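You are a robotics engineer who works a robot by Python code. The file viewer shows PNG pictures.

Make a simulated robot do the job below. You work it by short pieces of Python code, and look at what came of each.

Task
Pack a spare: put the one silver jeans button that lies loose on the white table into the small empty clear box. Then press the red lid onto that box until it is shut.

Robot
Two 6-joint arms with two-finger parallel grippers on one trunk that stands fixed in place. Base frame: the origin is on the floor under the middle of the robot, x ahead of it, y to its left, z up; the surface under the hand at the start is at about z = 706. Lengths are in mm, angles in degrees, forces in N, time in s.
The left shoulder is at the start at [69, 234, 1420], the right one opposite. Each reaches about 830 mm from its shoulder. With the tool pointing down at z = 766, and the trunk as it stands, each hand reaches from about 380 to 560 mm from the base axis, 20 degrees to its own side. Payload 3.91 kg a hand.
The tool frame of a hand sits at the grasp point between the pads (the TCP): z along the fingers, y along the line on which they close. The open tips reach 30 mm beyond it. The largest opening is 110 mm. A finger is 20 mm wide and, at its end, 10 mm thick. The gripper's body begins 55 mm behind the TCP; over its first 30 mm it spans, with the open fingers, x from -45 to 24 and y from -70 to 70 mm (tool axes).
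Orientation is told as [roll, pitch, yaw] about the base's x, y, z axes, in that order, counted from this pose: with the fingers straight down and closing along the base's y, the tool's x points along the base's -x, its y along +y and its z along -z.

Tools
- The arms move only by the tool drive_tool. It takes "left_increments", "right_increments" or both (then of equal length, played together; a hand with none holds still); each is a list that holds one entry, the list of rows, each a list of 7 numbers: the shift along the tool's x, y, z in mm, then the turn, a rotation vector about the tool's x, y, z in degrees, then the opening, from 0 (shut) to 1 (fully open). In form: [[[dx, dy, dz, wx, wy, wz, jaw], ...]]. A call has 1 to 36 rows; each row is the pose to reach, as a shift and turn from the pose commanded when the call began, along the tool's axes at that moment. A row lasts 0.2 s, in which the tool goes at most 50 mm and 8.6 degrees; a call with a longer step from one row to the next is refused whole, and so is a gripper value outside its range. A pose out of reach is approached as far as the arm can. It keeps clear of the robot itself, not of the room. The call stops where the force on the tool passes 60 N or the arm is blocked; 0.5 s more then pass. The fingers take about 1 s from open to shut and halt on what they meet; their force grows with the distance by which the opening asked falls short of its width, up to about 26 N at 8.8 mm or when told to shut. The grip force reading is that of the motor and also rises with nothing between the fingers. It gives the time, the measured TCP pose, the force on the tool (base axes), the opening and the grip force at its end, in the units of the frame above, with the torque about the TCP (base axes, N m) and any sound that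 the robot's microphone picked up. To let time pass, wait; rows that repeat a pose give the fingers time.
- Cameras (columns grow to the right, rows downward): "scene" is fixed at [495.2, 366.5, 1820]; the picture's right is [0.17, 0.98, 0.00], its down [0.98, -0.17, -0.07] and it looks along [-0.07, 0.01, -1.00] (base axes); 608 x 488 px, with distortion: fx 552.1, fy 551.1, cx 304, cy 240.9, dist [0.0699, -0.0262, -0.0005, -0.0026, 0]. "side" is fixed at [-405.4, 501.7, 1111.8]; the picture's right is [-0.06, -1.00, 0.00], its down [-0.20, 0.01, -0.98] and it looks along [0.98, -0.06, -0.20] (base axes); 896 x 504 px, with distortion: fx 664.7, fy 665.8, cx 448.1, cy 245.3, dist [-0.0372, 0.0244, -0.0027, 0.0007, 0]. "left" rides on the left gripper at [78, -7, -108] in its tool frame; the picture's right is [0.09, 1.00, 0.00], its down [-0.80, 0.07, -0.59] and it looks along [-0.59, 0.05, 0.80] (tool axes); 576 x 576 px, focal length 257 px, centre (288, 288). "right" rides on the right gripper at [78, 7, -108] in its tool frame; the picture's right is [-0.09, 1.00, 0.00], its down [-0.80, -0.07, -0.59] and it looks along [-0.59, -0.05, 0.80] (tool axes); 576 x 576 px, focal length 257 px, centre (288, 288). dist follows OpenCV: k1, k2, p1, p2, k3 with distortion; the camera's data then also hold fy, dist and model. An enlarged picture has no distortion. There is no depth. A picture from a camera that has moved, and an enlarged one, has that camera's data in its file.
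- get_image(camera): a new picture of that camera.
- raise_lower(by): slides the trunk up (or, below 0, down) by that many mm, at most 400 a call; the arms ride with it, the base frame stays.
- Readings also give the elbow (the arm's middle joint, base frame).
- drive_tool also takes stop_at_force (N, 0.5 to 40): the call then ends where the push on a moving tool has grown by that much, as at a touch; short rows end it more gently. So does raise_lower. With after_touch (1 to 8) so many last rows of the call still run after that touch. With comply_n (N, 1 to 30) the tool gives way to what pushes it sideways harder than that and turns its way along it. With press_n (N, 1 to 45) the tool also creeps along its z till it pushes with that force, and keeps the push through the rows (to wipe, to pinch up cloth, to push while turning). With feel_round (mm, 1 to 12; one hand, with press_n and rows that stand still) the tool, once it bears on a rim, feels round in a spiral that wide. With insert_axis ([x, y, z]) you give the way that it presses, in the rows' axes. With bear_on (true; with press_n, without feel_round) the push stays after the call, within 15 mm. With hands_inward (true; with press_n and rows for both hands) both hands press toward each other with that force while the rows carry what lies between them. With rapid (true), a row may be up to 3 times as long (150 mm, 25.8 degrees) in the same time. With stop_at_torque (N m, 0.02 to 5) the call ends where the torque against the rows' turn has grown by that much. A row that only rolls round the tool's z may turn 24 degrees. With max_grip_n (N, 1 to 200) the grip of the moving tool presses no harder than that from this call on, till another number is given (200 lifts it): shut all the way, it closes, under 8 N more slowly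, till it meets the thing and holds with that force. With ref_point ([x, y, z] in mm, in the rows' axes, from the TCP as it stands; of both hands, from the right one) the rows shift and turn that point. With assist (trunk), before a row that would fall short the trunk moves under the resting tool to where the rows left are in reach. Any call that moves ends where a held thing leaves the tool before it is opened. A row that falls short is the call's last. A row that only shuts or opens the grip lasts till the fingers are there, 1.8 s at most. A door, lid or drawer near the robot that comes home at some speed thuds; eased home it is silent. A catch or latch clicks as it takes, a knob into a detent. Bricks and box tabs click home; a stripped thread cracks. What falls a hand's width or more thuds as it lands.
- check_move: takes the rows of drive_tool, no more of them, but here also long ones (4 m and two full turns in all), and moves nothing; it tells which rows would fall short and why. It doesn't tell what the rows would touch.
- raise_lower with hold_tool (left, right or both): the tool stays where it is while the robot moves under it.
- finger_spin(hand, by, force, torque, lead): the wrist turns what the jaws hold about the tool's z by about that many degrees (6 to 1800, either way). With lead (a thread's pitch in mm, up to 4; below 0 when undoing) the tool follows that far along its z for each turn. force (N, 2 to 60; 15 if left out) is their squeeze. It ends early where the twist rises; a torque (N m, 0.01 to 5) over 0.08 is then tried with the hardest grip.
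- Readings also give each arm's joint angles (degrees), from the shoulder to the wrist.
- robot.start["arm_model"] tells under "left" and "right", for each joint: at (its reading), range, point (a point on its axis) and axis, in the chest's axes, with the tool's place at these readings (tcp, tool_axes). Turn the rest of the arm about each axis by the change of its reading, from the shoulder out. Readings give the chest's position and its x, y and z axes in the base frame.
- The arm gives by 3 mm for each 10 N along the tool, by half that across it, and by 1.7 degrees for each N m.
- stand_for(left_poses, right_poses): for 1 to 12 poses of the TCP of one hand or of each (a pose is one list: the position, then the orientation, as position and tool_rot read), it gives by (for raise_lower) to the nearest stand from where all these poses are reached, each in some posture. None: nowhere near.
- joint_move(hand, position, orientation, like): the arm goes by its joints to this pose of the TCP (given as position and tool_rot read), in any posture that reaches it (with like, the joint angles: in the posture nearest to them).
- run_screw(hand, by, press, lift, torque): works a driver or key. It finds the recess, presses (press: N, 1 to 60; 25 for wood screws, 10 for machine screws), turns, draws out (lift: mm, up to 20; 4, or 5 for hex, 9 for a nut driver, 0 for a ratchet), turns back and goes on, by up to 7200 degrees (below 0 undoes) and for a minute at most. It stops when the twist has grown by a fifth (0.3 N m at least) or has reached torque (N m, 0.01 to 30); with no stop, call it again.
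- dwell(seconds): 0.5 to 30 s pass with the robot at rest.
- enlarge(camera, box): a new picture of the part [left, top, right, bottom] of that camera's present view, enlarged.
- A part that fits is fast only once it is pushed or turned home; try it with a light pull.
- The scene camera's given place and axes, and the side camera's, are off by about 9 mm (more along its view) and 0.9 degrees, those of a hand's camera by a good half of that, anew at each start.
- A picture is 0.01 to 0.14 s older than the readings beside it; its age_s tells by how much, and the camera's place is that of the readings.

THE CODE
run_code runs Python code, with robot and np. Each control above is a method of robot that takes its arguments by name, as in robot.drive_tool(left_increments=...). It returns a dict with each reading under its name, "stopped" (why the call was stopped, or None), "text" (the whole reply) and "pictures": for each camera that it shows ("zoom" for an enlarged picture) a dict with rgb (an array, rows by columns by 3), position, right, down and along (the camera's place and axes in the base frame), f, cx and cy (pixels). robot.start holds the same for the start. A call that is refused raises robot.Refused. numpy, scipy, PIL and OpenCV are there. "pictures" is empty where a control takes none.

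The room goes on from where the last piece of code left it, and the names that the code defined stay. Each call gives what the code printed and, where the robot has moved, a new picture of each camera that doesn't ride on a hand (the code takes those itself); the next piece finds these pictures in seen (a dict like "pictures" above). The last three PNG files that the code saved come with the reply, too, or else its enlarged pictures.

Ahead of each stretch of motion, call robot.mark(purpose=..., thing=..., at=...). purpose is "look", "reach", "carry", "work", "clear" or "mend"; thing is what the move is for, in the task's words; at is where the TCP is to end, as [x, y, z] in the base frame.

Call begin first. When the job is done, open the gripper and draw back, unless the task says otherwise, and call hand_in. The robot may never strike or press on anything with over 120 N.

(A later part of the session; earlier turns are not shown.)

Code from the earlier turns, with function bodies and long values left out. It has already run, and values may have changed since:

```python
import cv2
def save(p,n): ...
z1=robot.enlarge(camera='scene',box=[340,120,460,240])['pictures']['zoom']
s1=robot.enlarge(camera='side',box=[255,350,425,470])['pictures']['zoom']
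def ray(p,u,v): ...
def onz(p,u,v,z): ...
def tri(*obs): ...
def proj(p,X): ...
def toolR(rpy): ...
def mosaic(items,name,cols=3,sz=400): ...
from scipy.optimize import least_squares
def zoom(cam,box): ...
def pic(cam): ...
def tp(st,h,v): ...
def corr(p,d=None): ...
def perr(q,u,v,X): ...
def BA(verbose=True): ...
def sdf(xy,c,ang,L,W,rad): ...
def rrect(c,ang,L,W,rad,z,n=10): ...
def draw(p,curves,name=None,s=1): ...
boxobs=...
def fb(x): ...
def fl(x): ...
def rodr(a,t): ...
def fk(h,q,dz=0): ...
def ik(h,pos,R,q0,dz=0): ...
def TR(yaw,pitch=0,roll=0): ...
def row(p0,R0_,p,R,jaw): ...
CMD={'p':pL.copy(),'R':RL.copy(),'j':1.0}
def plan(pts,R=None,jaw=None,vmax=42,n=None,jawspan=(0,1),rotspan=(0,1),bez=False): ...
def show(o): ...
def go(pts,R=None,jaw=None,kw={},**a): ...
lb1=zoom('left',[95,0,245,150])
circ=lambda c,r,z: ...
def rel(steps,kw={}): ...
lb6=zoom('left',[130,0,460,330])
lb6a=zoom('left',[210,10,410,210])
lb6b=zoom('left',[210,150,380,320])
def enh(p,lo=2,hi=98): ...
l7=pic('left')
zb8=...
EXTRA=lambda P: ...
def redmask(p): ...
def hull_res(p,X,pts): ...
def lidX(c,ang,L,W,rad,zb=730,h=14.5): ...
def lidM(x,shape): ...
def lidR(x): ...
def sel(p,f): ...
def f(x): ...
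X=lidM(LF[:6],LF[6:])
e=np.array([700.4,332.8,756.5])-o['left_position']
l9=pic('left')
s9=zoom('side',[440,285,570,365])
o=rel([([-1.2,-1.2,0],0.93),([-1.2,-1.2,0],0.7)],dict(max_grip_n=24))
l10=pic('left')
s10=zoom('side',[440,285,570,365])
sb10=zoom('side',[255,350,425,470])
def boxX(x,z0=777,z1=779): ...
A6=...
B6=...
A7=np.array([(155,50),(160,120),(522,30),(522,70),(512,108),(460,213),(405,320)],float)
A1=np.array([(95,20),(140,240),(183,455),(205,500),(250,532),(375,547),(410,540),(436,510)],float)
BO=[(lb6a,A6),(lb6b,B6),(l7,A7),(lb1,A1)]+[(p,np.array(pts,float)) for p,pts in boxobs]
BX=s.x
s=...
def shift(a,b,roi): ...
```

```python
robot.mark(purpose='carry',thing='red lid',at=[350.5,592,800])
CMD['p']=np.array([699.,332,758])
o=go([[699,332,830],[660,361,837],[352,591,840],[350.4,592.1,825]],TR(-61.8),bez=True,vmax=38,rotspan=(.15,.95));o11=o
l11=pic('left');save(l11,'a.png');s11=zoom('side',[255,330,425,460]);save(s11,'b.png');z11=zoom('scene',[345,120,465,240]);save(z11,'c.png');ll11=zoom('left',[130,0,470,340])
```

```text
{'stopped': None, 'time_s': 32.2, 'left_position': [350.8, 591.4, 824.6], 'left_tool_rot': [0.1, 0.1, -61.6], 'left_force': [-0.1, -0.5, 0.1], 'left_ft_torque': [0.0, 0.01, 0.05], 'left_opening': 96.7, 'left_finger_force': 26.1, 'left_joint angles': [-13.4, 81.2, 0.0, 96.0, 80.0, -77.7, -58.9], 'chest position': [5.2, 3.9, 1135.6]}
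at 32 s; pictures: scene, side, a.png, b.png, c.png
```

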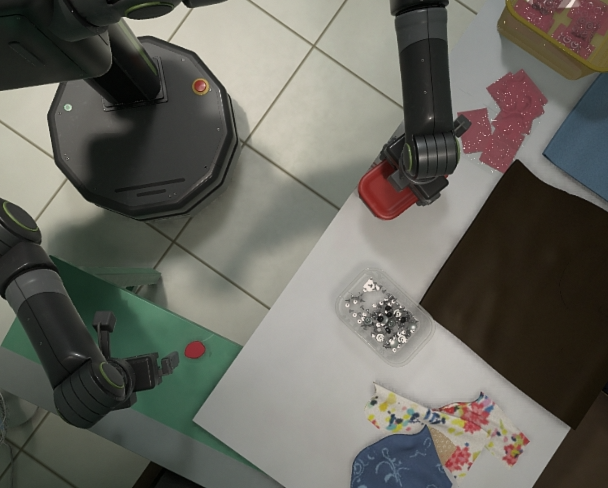

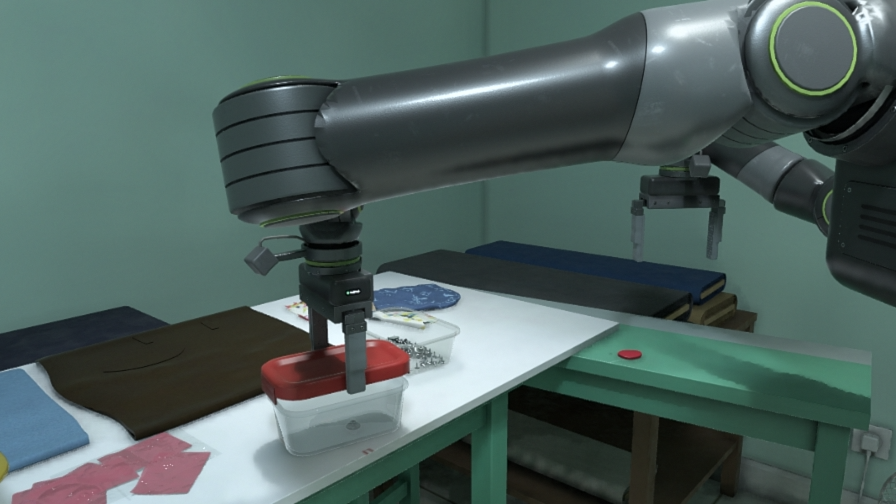

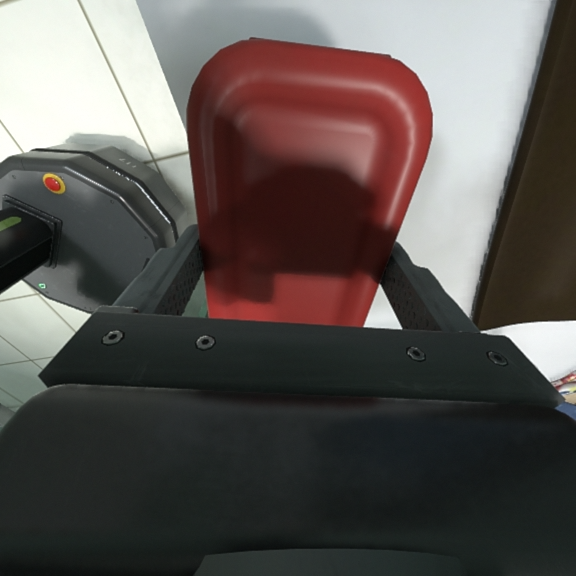

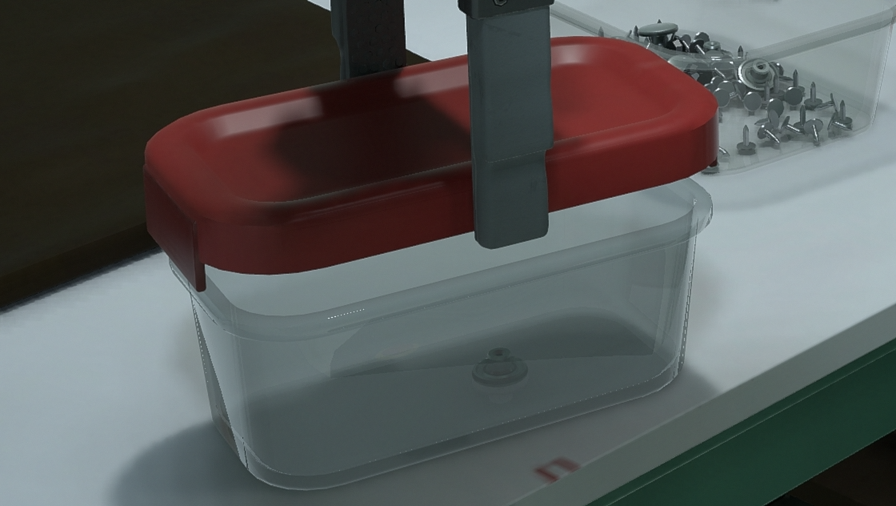

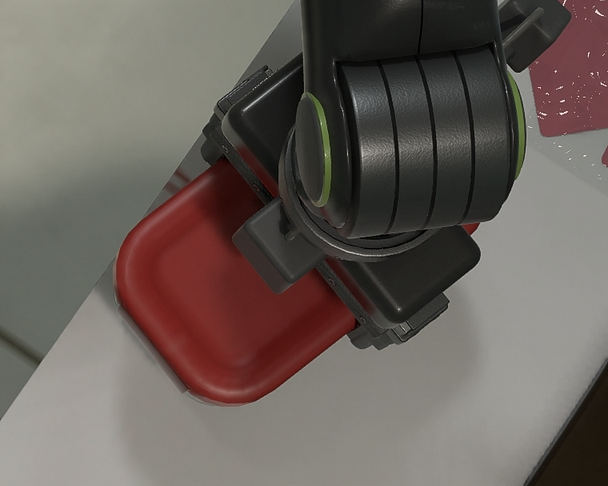

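```python
shape=[169.6,97.2,29.2,16,2]
zb=o11['left_position'][2]-29.4
ps=sel(s11,lambda u,v:not(465<u<555) and not(u<210 and v>150) and not(255<u<470 and v<200))
pz=sel(z11,lambda u,v:(u<205 and v<285 and v<430-u*1.1) or (215<u<345 and v>330) or (u>474))
pl=sel(ll11,lambda u,v:v<370 and not(195<u<450 and v<110))
x0=[351,591,zb,118.3,0,0]
for name,ob in (('side',[(s11,ps)]),('scene',[(z11,pz)]),('hand',[(ll11,pl)])):
    s=least_squares(lambda x:np.concatenate([hull_res(p,lidM(np.r_[x[:2],zb,x[2],0,0],shape),pts) for p,pts in ob]),[351,591,118.3],loss='soft_l1',f_scale=.3);print('lid',name,s.x.round(2),np.abs(s.fun).mean().round(2))
s=least_squares(lambda x:np.concatenate([hull_res(p,lidM(x,shape),pts) for p,pts in [(s11,ps),(z11,pz)]]),x0,loss='soft_l1',f_scale=.3);print('lid both',s.x.round(2),np.abs(s.fun).mean().round(2));LH=s.x
BO2=[(zb8,BO[4][1]+[1.5,2.05]),(sb10,BO[5][1]+[-1.6,-1.5])]
s=least_squares(lambda x:np.concatenate([hull_res(p,boxX(x,x[6],x[7]),pts) for p,pts in BO2]),BX);print('box both',s.x.round(2),np.abs(s.fun).mean().round(2));B2=s.x
X=lidM(LH,shape);Y=boxX(B2,B2[6],B2[7]);Xd=X[:28].copy();Xd[:,2]=B2[6]
draw(s11,[X[:28],Y[:28],Xd],'a.png',1.3);draw(zb8,[Y[:28],Xd],'b.png',2);
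```

```text
lid side [355.97 591.71 117.61] 4.51
lid scene [348.96 592.84 118.04] 0.26
lid hand [350.74 592.51 118.05] 0.21
lid both [348.81 591.82 797.7  118.76  -0.64   0.65] 3.03
box both [350.67 589.72 118.35 162.86  93.28  28.28 775.36 779.5 ] 0.31
at 32 s; pictures: a.png, b.png
```

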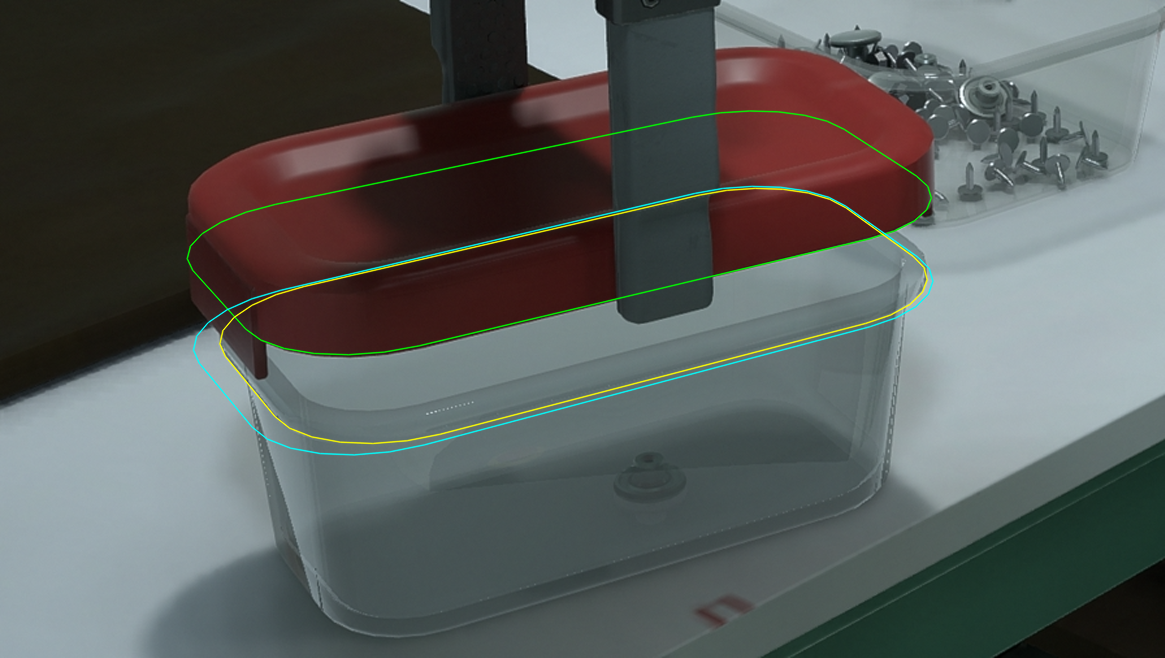

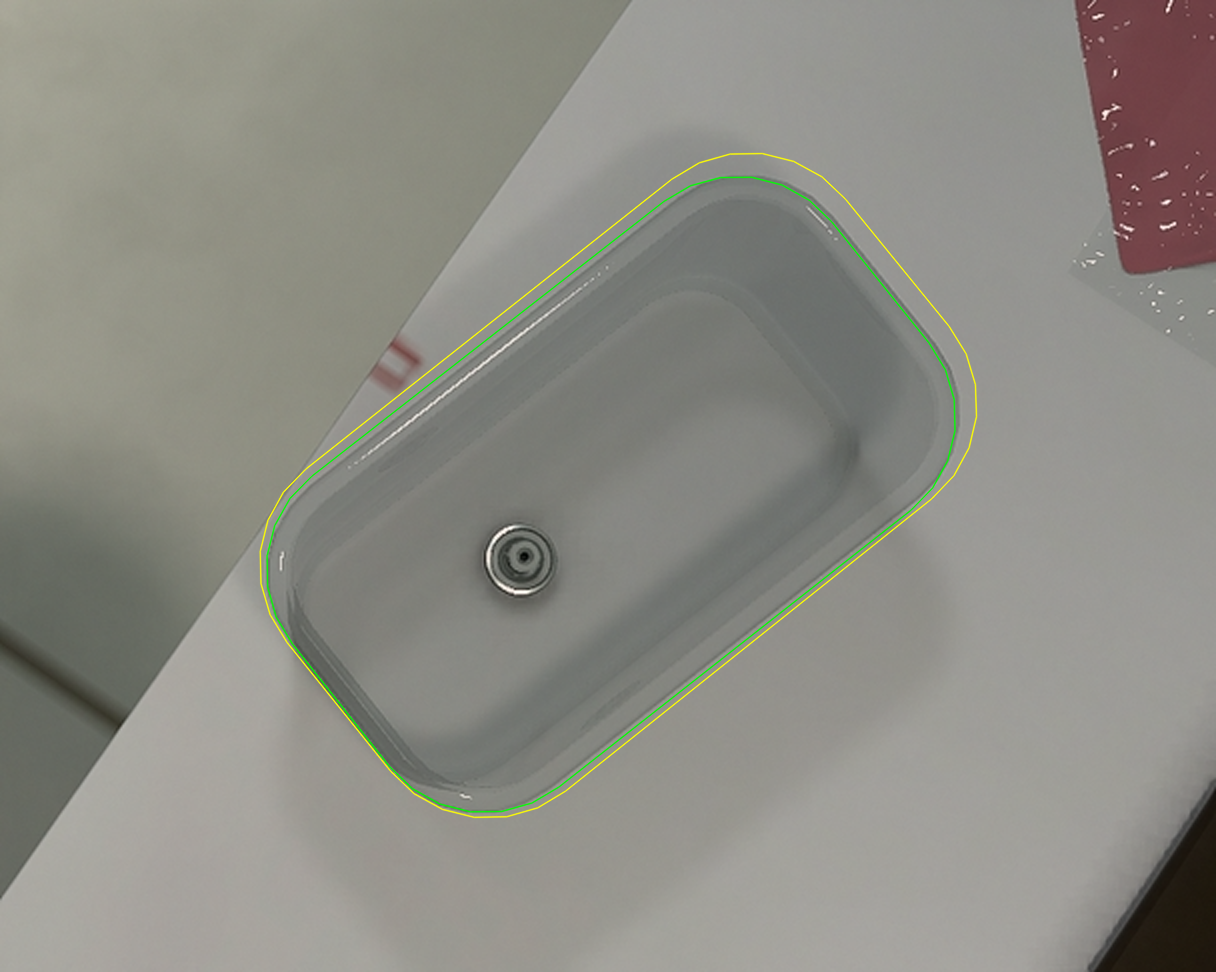

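```python
a=s11['rgb'].astype(float);m=((a[...,0]>1.45*a[...,1]+4)&(a[...,0]>1.35*a[...,2])).astype(np.uint8);m=cv2.morphologyEx(m,cv2.MORPH_OPEN,np.ones((3,3),np.uint8))
cs,_=cv2.findContours(m,cv2.RETR_EXTERNAL,cv2.CHAIN_APPROX_NONE);ps=np.vstack([c[:,0] for c in cs if cv2.contourArea(c)>3000]).astype(float)[::3]+.5
ps=ps[(np.abs(hull_res(s11,lidM(LH,shape),ps))<1.8)&~((ps[:,0]<210)&(ps[:,1]>163))]
s=least_squares(lambda x:np.concatenate([hull_res(p,lidM(x,shape),pts) for p,pts in [(s11,ps),(z11,pz)]]),LH,loss='soft_l1',f_scale=.3);print('lid both',s.x.round(2),np.abs(s.fun).mean().round(2))
s=least_squares(lambda x:np.concatenate([hull_res(p,lidM(x[:6],x[6:]),pts) for p,pts in [(s11,ps),(z11,pz)]]),np.r_[LH,shape],loss='soft_l1',f_scale=.3);print('lid free',s.x.round(2),np.abs(s.fun).mean().round(2))
print(B2.round(2))
```

```text
lid both [349.24 591.71 797.79 118.37  -0.11   0.53] 0.37
lid free [349.46 591.51 797.12 117.95   0.09   1.24 167.13  97.31  28.89  17.19   2.03] 0.31
[350.67 589.72 118.35 162.86  93.28  28.28 775.36 779.5 ]
at 32 s; pictures: none, as the robot has not moved
```

```python
steps=[([.6,-.9,-1.5],.7),([1.2,-1.8,-4],.7)]+[([1.2,-1.8,-4-2.2*k],.7) for k in range(1,14)]
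o=rel(steps,dict(stop_at_force=4));o12=o;print(o['text'][-420:])
s12=zoom('side',[255,340,425,460]);save(s12,'b.png');z12=zoom('scene',[345,120,465,240]);save(z12,'c.png');l12=pic('left');save(l12,'a.png')
```

```text
time_s: 34.9
left_position: [352.0, 590.4, 806.8]
left_tool_rot: [0.1, 0.1, -61.6]
left_force: [0.0, 0.3, -0.3]
left_ft_torque: [0.01, -0.03, -0.01]
left_opening: 96.7
left_finger_force: 25.9
left_joint angles: [-11.7, 76.8, 0.0, 94.7, 75.9, -79.5, -59.9]
left_elbow: [63.6, 574.8, 1056.4]

ht_elbow: [355.0, -57.6, 990.3]
left joints allow a turn about the tool's z of: [110.0, -230.0]
trunk travel left (down, up): [-631.0, 309.0]
chest position: [5.2, 3.9, 1135.6]
chest axes: [[1.0, -0.0001, -0.0036], [0.0, 1.0, -0.0033], [0.0036, 0.0033, 1.0]]
stopped in row 11 (left hand): the force on the tool changed by as much as was asked; the commanded pose now lies on the row's line, as far along as the tool got
at 35 s; pictures: scene, side, b.png, c.png, a.png
```

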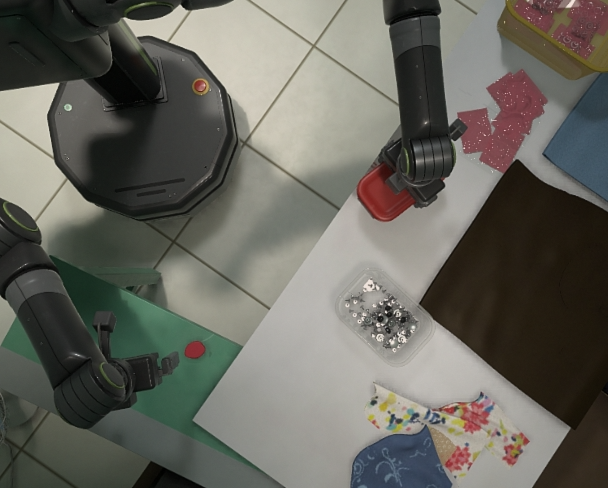

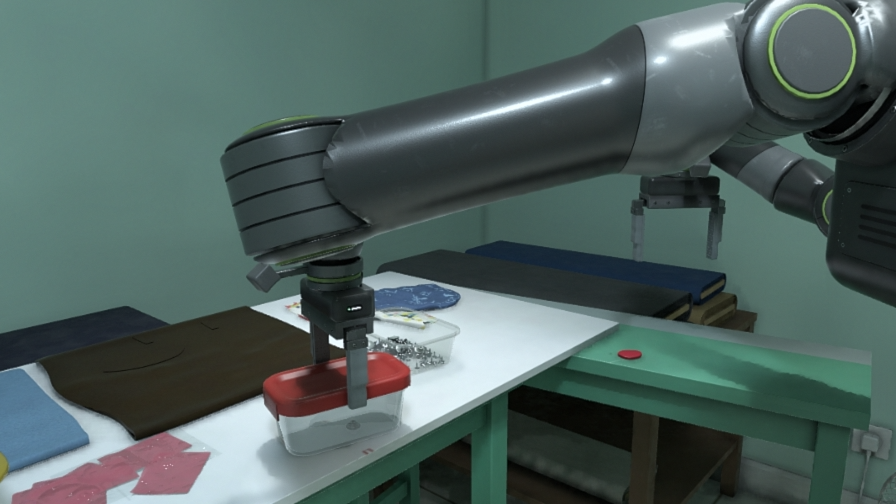

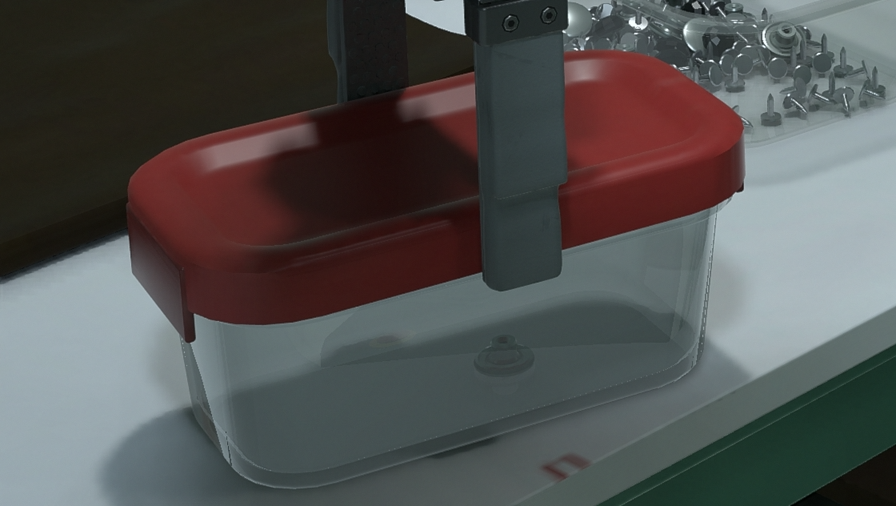

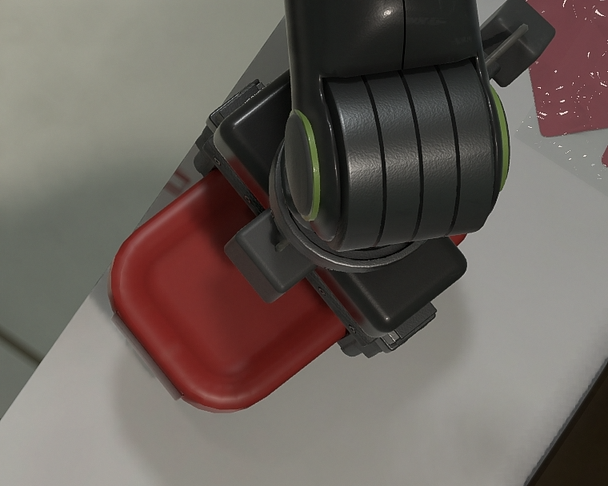

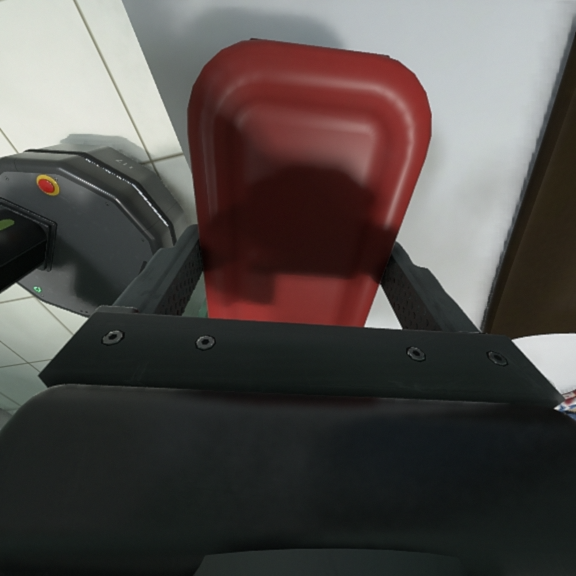

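```python
def allred(p):
    a=p['rgb'].astype(float);m=((a[...,0]>1.45*a[...,1]+4)&(a[...,0]>1.35*a[...,2])).astype(np.uint8);m=cv2.morphologyEx(m,cv2.MORPH_OPEN,np.ones((3,3),np.uint8))
    cs,_=cv2.findContours(m,cv2.RETR_EXTERNAL,cv2.CHAIN_APPROX_NONE);return np.vstack([c[:,0] for c in cs if cv2.contourArea(c)>3000]).astype(float)[::3]+.5
def tabs(x):
    return [np.array([[sx*a,b,c] for a in (84,88) for b in (-27,27) for c in (-9,15)])@lidR(x).T+x[:3] for sx in (1,-1)]
def fitlid(ps_,x0):
    x=np.array(x0,float)
    for tol in (3,1.5):
        ob=[]
        for p in ps_:
            pts=allred(p);k=np.abs(hull_res(p,lidM(x,shape),pts))<tol
            for T in tabs(x):k&=hull_res(p,T,pts)>0.5
            ob.append((p,pts[k]))
        s=least_squares(lambda x:np.concatenate([hull_res(p,lidM(x,shape),pts) for p,pts in ob]),x,loss='soft_l1',f_scale=.3);x=s.x
    print(x.round(2),np.abs(s.fun).mean().round(2),[len(b) for a,b in ob]);return x
fitlid([s11,z11],LH);L12=fitlid([s12,z12],[350.5,590.5,779.8,118.3,0,0])
for p,oo in ((l11,o11),(l12,o12)):
    pts=sel(p,lambda u,v:(v<215 and not(243<u<395 and v<65)))
    s=least_squares(lambda x:hull_res(p,lidM(np.r_[x[:2],oo['left_position'][2]-29.4,118.3,x[2],0],shape),pts),[351,591,0]);print(s.x.round(2))
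```

```text
[349.28 591.59 797.84 118.4   -0.08   0.5 ] 0.3 [293, 112]
[350.58 590.57 778.86 118.52   0.82   0.27] 0.28 [304, 108]
[351.01 592.62   1.12]
[352.46 592.22   1.55]
at 35 s; pictures: none, as the robot has not moved
```

```python
robot.mark(purpose='work',thing='red lid',at=[352,590,798])
o=rel([([0,0,0],.7)]*8,dict(press_n=25));o13=o;print(o['text'][-420:])
s13=zoom('side',[255,340,425,460]);save(s13,'b.png');z13=zoom('scene',[345,120,465,240]);l13=pic('left');save(l13,'a.png')
```

```text
time_s: 36.7
left_position: [352.3, 590.7, 797.5]
left_tool_rot: [-0.1, 0.4, -61.7]
left_force: [-4.5, -0.4, 24.1]
left_mean force: [-1.45, -0.05, 15.98]
left_ft_torque: [0.0, 0.28, 0.1]
left_opening: 96.8
left_finger_force: 26.0
left_joint angles: [-10.0, 73.8, 0.0, 92.8, 73.2, -81.4, -61.4]
left_elbow: [65.5, 572.2, 1037.3]

ght_ft_torque: [-0.02, 0.01, 0.0]
right_opening: 110.0
right_finger_force: 0.1
right_joint angles: [63.6, -21.8, 0.0, 54.1, -3.4, -114.5, 30.6]
right_elbow: [357.2, -61.3, 991.6]
left joints allow a turn about the tool's z of: [110.0, -230.0]
trunk travel left (down, up): [-631.0, 309.0]
chest position: [0.9, 0.2, 1136.3]
chest axes: [[1.0, 0.0002, -0.0014], [-0.0002, 1.0, 0.0001], [0.0014, -0.0001, 1.0]]
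heard: snap
at 37 s; pictures: scene, side, b.png, a.png
```

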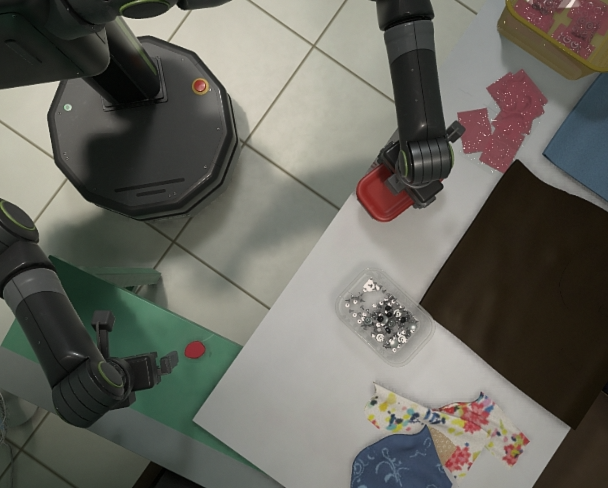

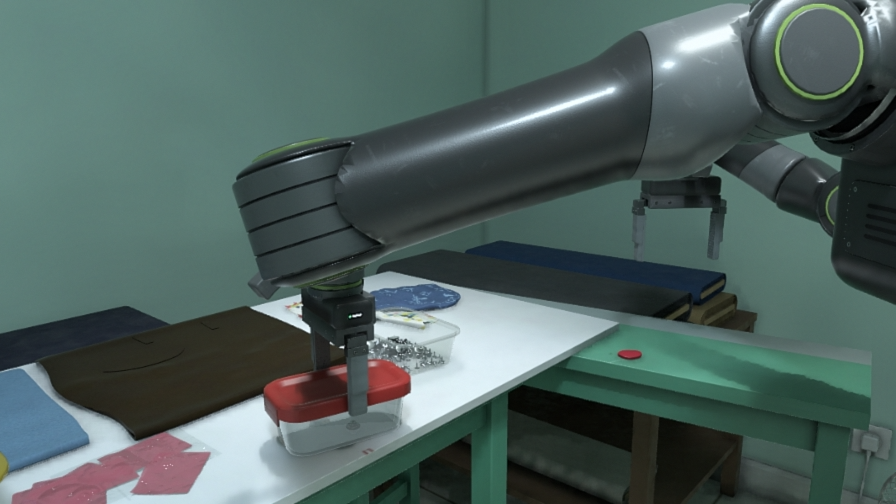

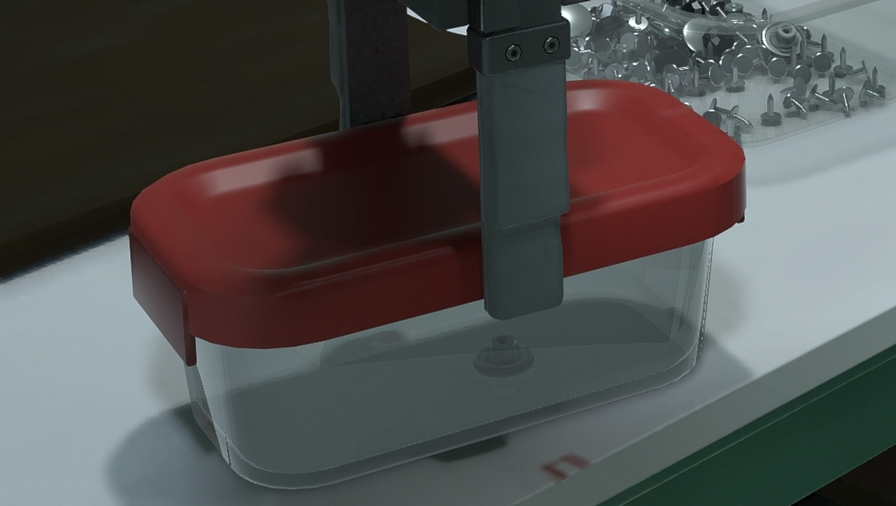

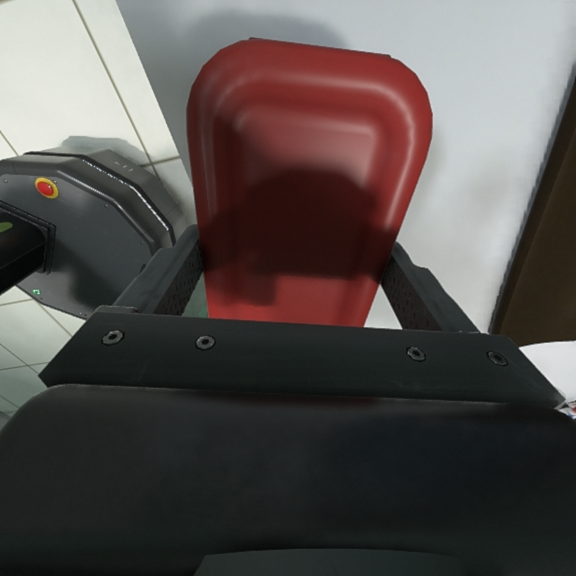

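```python
L13=fitlid([s13,z13],[350.5,590.2,770,118.3,0,0])
mm=mosaic([('side',(280,410),28),('side',(400,390),28),('scene',(372,205),22),('left',(320,60),90)],'a.png',cols=2,sz=500)
print(o13['text'])
```

```text
[350.27 590.51 770.51 118.5   -0.2    0.69] 0.3 [314, 108]
Traceback (most recent call last):
  File "code32", line 3, in <module>
    mm=mosaic([('side',(280,410),28),('side',(400,390),28),('scene',(372,205),22),('left',(320,60),90)],'a.png',cols=2,sz=500)
  File "code5", line 5, in mosaic
    p=zoom(cam,[u-h,v-h,u+h,v+h]);H,W=p['rgb'].shape[:2];m=min(H,W)
  File "code6", line 5, in zoom
    p=robot.enlarge(camera=cam,box=[int(round(b)) for b in box])['pictures']['zoom'];p['cam']=cam;return p
      ~~~~~~~~~~~~~^^^^^^^^^^^^^^^^^^^^^^^^^^^^^^^^^^^^^^^^^^^^^
Refused: -30 is not a number from 0 to 576
at 37 s; pictures: 139_zoom.png, 140_zoom.png, 141_zoom.png
```

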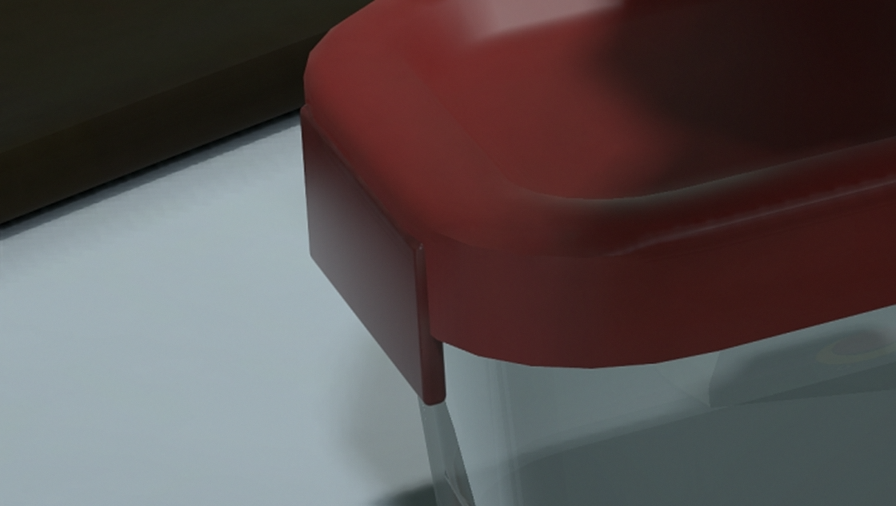

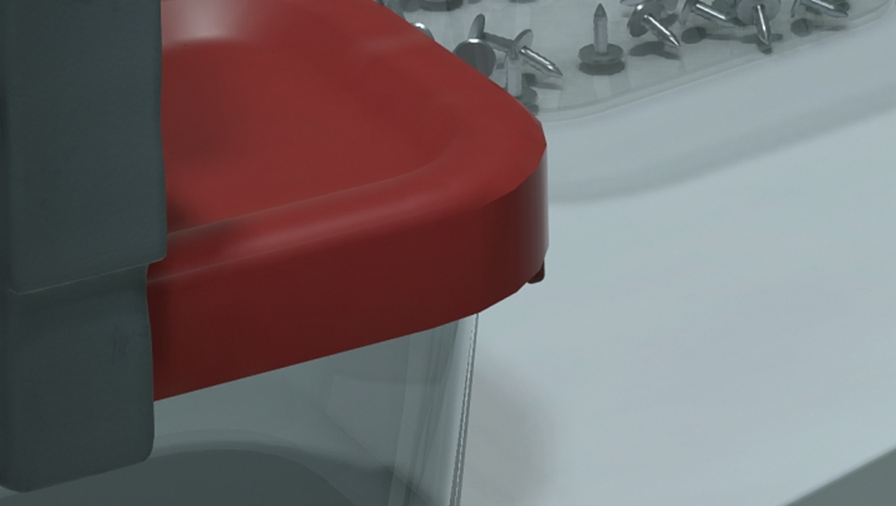

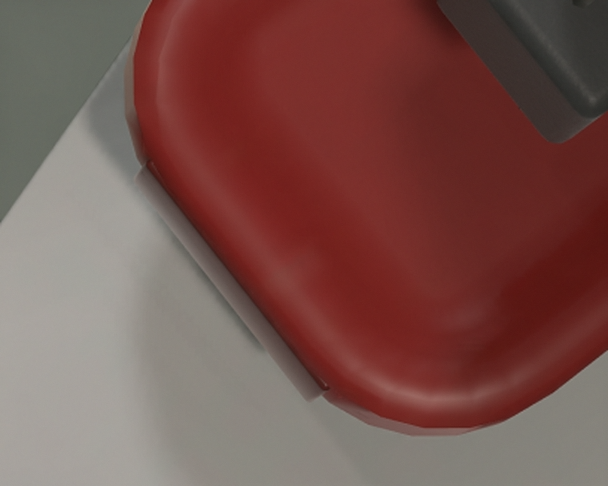

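```python
o=rel([([0,0,0],.7)]*6,dict(press_n=35));o14=o;print(o['text'][-200:])
s14=zoom('side',[255,340,425,460]);save(s14,'b.png');z14=zoom('scene',[345,120,465,240])
L14=fitlid([s14,z14],L13)
```

```text
time_s: 38.2
left_position: [353.0, 590.3, 793.3]
left_tool_rot: [0.2, 0.2, -61.9]
left_force: [-2.4, -1.3, 29.7]
left_mean force: [-3.04, -0.25, 29.79]
left_ft_torque: [-0.06, 0.13, -0.06]
left_opening: 97.4
left_finger_force: 25.7
left_joint angles: [-9.9, 73.0, 0.0, 92.4, 72.6, -81.1, -62.0]
left_elbow: [65.3, 568.0, 1035.2]

rn about the tool's z of: [110.0, -230.0]
trunk travel left (down, up): [-631.0, 309.0]
chest position: [0.6, 0.2, 1136.4]
chest axes: [[1.0, 0.0, -0.0009], [0.0, 1.0, 0.0008], [0.0009, -0.0008, 1.0]]
[350.38 590.5  770.45 118.51  -0.21   0.7 ] 0.3 [313, 106]
at 38 s; pictures: scene, side, b.png
```

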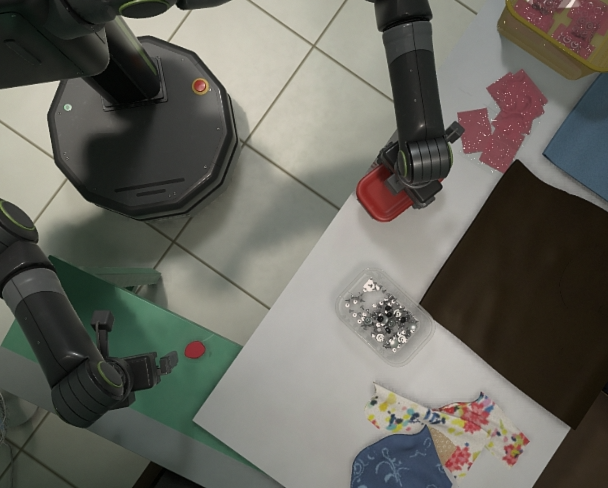

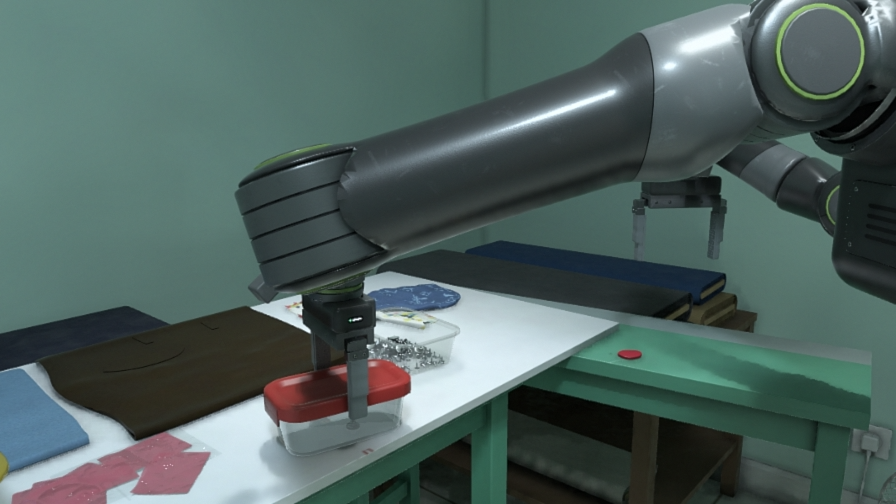

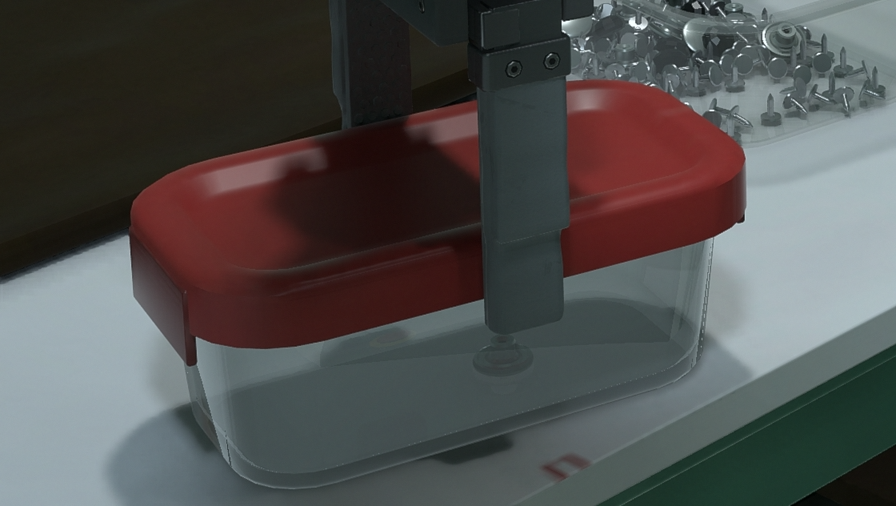

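```python
d=robot.dwell(seconds=0.5);show(d);F=d['left_force'][2]
up=5+max(0,F)*0.3
o=rel([([0,0,up*f],.7) for f in (.2,.5,.8,1)]);o15=o;print(o['text'][-120:])
s15=zoom('side',[255,340,425,460]);save(s15,'b.png');z15=zoom('scene',[345,120,465,240])
L15=fitlid([s15,z15],L14+[0,0,o['left_position'][2]-793.8,0,0,0])
```

```text
{'stopped': None, 'time_s': 38.7, 'left_position': [353.1, 590.4, 793.3], 'left_tool_rot': [0.2, 0.2, -61.9], 'left_force': [-3.2, -1.7, 30.3], 'left_ft_torque': [-0.08, 0.11, -0.08], 'left_opening': 96.7, 'left_finger_force': 25.5, 'left_joint angles': [-9.9, 73.0, 0.0, 92.4, 72.6, -81.0, -62.0], 'chest position': [0.7, 0.2, 1136.4]}
time_s: 39.9
left_position: [351.9, 591.4, 793.3]
left_tool_rot: [0.0, 0.0, -61.6]
left_force: [0.6, -0.2, -1.5]
left_ft_torque: [0.03, -0.02, 0.0]
left_opening: 96.7
left_finger_force: 26.5
left_joint angles: [-11.1, 74.4, 0.0, 93.6, 73.7, -80.0, -60.8]
left_elbow: [62.0, 573.2, 1045.0]


chest position: [3.6, 4.2, 1135.2]
chest axes: [[1.0, -0.0001, -0.0035], [0.0001, 1.0, -0.0033], [0.0035, 0.0033, 1.0]]
[349.92 591.36 770.99 118.96  -0.02   0.76] 0.3 [311, 106]
at 40 s; pictures: scene, side, b.png
```

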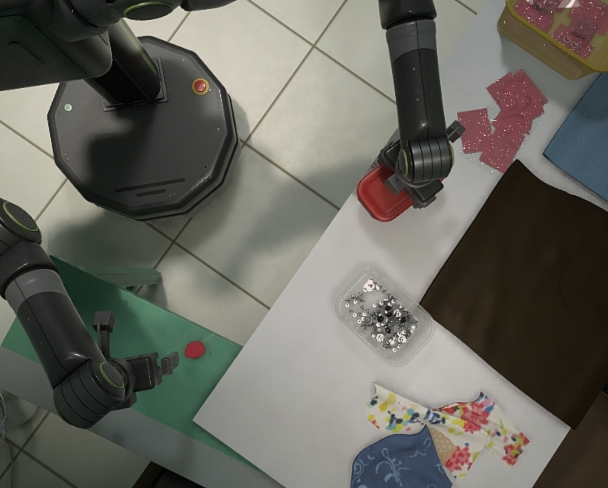

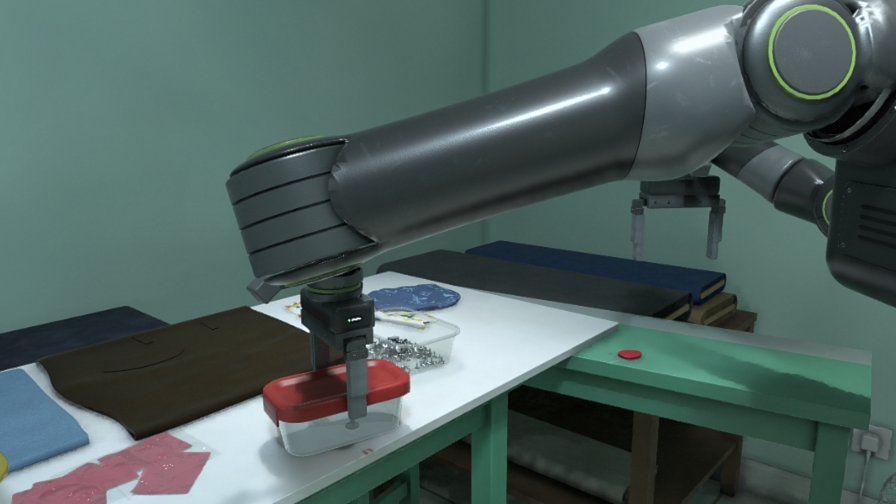

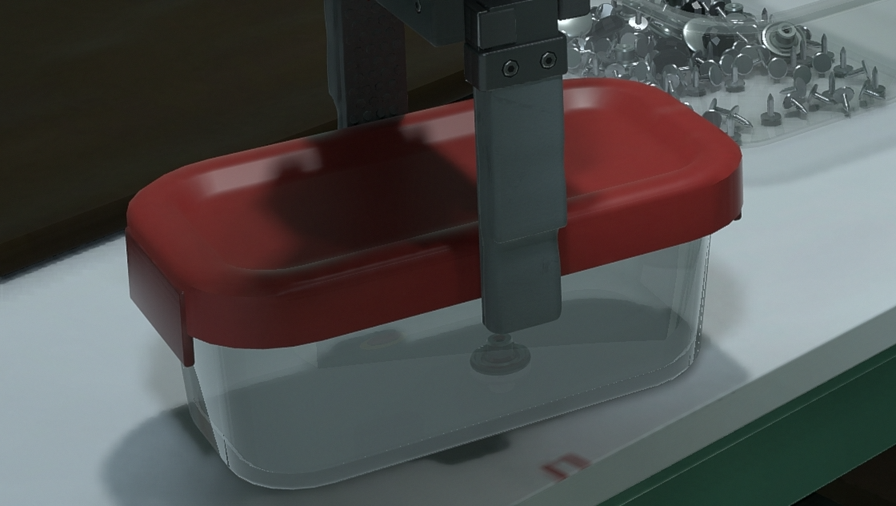

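```python
o=rel([([0,0,5*f],.7) for f in (.35,.75,1)]);o16=o;print(o['text'][-120:])
s16=zoom('side',[255,340,425,460]);save(s16,'b.png');z16=zoom('scene',[345,120,465,240])
L16=fitlid([s16,z16],L15+[0,0,o['left_position'][2]-793.3,0,0,0])
def tm(a,b,roi,m=25):
    x0,y0,x1,y1=roi;g=lambda p:cv2.Laplacian(cv2.GaussianBlur(p['rgb'].mean(2).astype(np.float32),(0,0),1.5),cv2.CV_32F)
    B=np.pad(g(b),m);r_=cv2.matchTemplate(B[y0:y1+2*m,x0:x1+2*m],g(a)[y0:y1,x0:x1],cv2.TM_CCOEFF_NORMED);_,v,_,l_=cv2.minMaxLoc(r_);return np.array(l_)-m,round(v,2)
print('button',tm(s15,s16,(465,338,535,380)),'box foot',tm(s15,s16,(220,455,340,495)),'lid',tm(s15,s16,(165,320,300,375)))
```

```text
time_s: 40.7
left_position: [350.7, 590.1, 798.0]
left_tool_rot: [0.0, 0.0, -61.6]
left_force: [-0.4, 0.0, 0.0]
left_ft_torque: [-0.03, 0.01, -0.02]
left_opening: 96.7
left_finger_force: 26.5
left_joint angles: [-11.4, 75.3, 0.0, 94.1, 74.5, -79.8, -60.4]
left_elbow: [64.4, 572.5, 1045.9]

 309.0]
chest position: [3.7, 4.1, 1135.3]
chest axes: [[1.0, 0.0, -0.0036], [0.0, 1.0, -0.0033], [0.0036, 0.0033, 1.0]]
[349.69 590.47 775.59 118.99  -0.05   0.82] 0.28 [310, 106]
button (array([  2, -14]), 0.8) box foot (array([  2, -15]), 0.98) lid (array([  2, -16]), 0.99)
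at 41 s; pictures: scene, side, b.png
```

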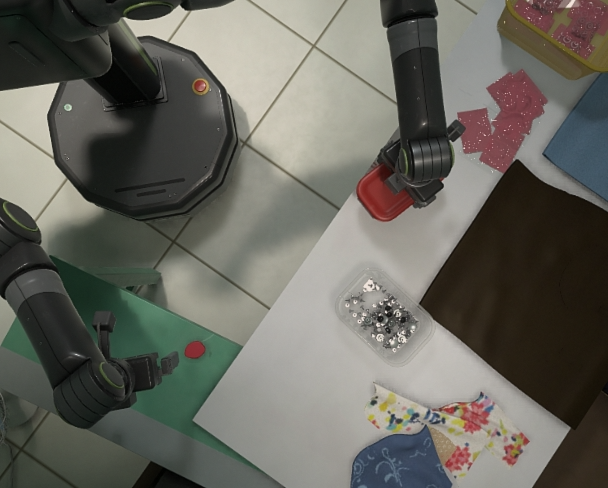

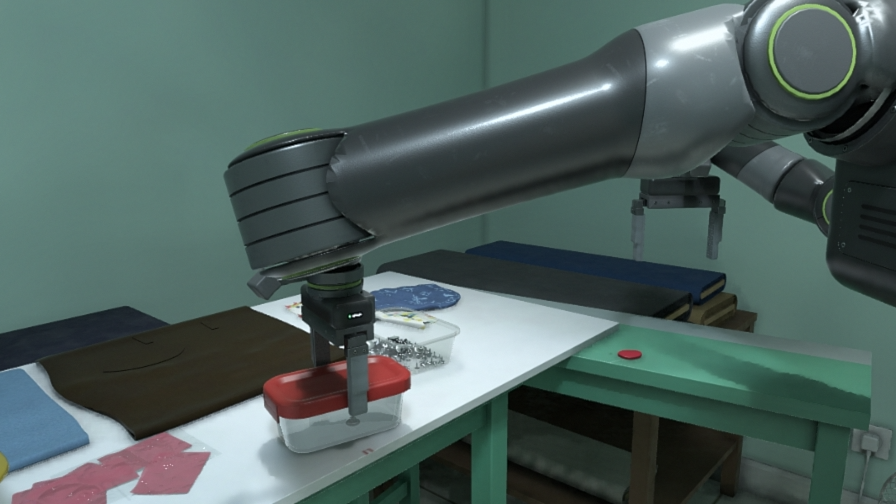

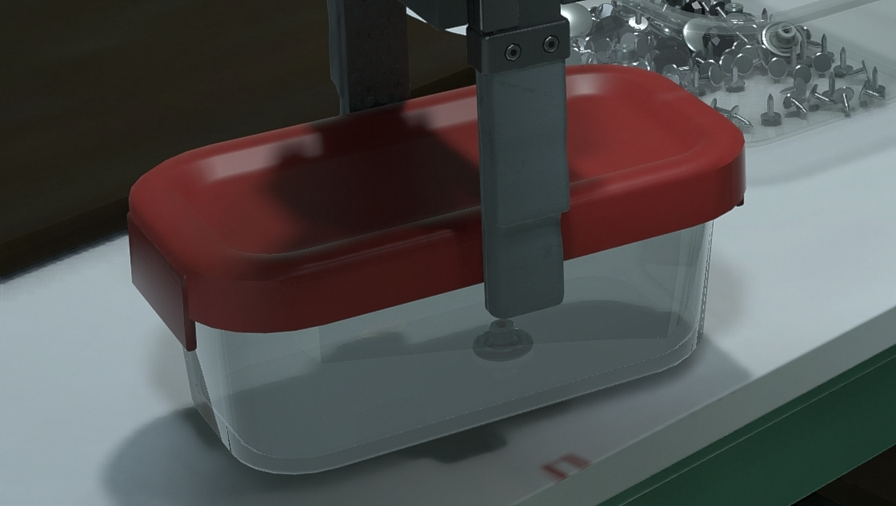

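```python
o=rel([([0,0,-1.4*k],.7) for k in range(1,8)],dict(stop_at_force=3));print(o['stopped'])
if o['left_position'][2]<794.2:
    robot.mark(purpose='clear',thing='red lid',at=[351,591,875])
    o=rel([([0,0,0],1.0)])
    if o['left_opening']>105:
        o=go([[CMD['p'][0],CMD['p'][1],875]],vmax=26)
s17=zoom('side',[255,340,425,460]);save(s17,'b.png');z17=zoom('scene',[345,120,465,240]);l17=pic('left');save(l17,'a.png')
L17=fitlid([s17,z17],L14)
```

```text
time_s: 42.5
left_position: [351.4, 590.0, 794.5]
left_tool_rot: [0.0, 0.1, -61.6]
left_force: [0.7, -1.1, 1.6]
left_ft_torque: [0.11, 0.0, 0.01]
left_opening: 96.7
left_finger_force: 26.0
left_joint angles: [-10.9, 74.1, 0.0, 93.6, 73.3, -80.2, -60.7]
left_elbow: [60.8, 573.4, 1041.1]

stopped in row 6 (left hand): the force on the tool changed by as much as was asked; the commanded pose now lies on the row's line, as far along as the tool got
[349.99 590.92 770.64 118.9   -0.18   0.72] 0.29 [311, 107]
at 42 s; pictures: scene, side, b.png, a.png
```

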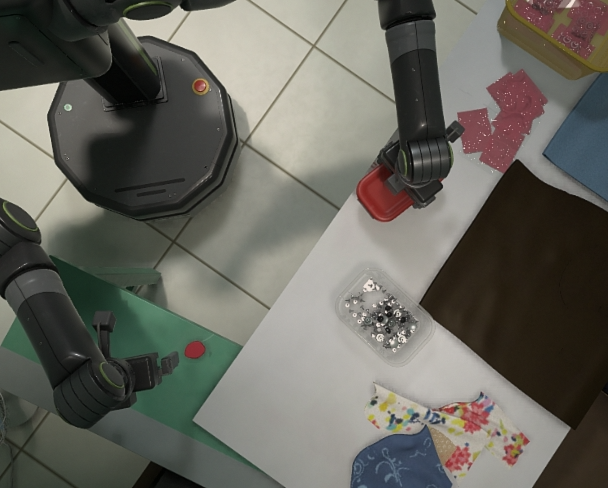

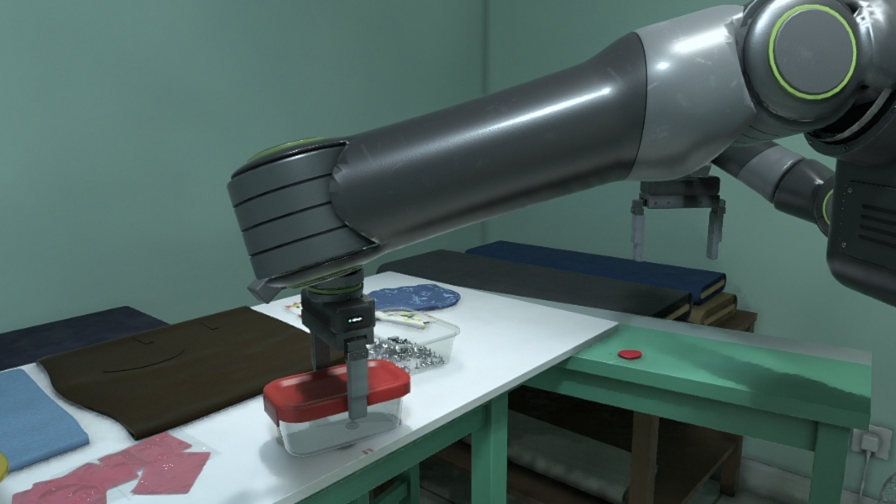

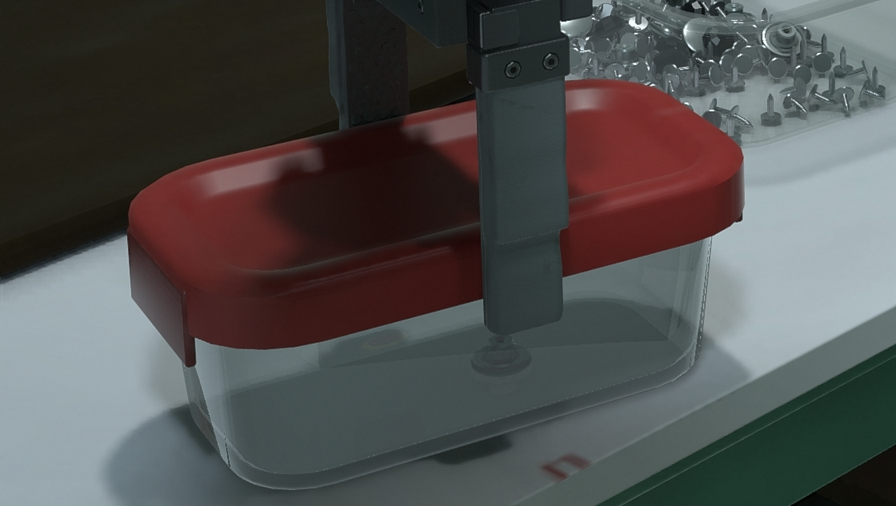

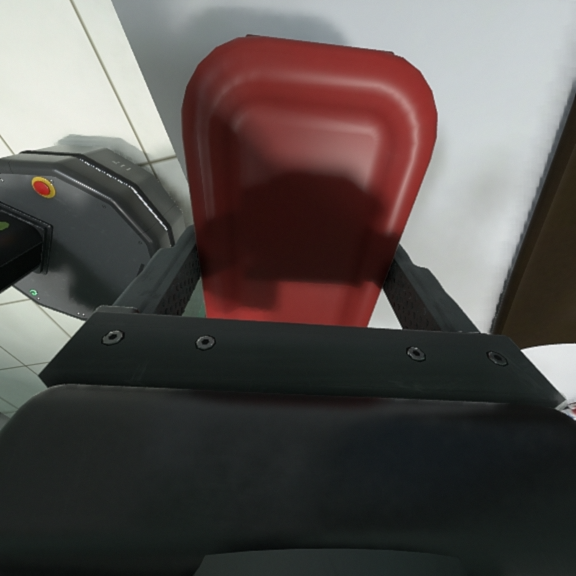

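```python
robot.mark(purpose='clear',thing='red lid',at=[351,590,875])
o=rel([([0,0,0],1.0)])
if o['left_opening']>105:
    o=go([[CMD['p'][0],CMD['p'][1],875]],vmax=26)
    if o: print(o['text'][-150:])
s18=zoom('side',[255,340,425,460]);save(s18,'b.png');z18=zoom('scene',[345,120,465,240]);l18=pic('left');save(l18,'a.png')
L18=fitlid([s18,z18],L14)
```

```text
time_s: 43.2
left_position: [351.5, 590.1, 794.1]
left_tool_rot: [-0.1, 0.1, -61.6]
left_force: [-1.1, -0.8, 0.7]
left_mean force: [0.15, -0.22, 0.27]
left_ft_torque: [0.01, -0.03, 0.04]
left_opening: 109.9
left_finger_force: 0.1
left_joint angles: [-10.9, 74.0, 0.0, 93.6, 73.3, -80.3, -60.7]
left_elbow: [60.8, 573.4, 1041.1]

{'stopped': None, 'time_s': 45.2, 'left_position': [353.0, 591.1, 872.9], 'left_tool_rot': [0.0, 0.1, -61.6], 'left_force': [0.2, -0.3, 0.2], 'left_ft_torque': [0.02, 0.01, 0.01], 'left_opening': 109.9, 'left_finger_force': 0.0, 'left_joint angles': [-19.0, 94.1, 0.0, 98.2, 91.7, -71.0, -57.7], 'chest position': [3.7, 4.1, 1135.3]}
avel left (down, up): [-631.0, 309.0]
chest position: [3.7, 4.1, 1135.3]
chest axes: [[1.0, 0.0, -0.0036], [0.0, 1.0, -0.0032], [0.0036, 0.0032, 1.0]]
[350.09 591.06 770.58 118.82  -0.14   0.66] 0.2 [340, 129]
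at 45 s; pictures: scene, side, b.png, a.png
```

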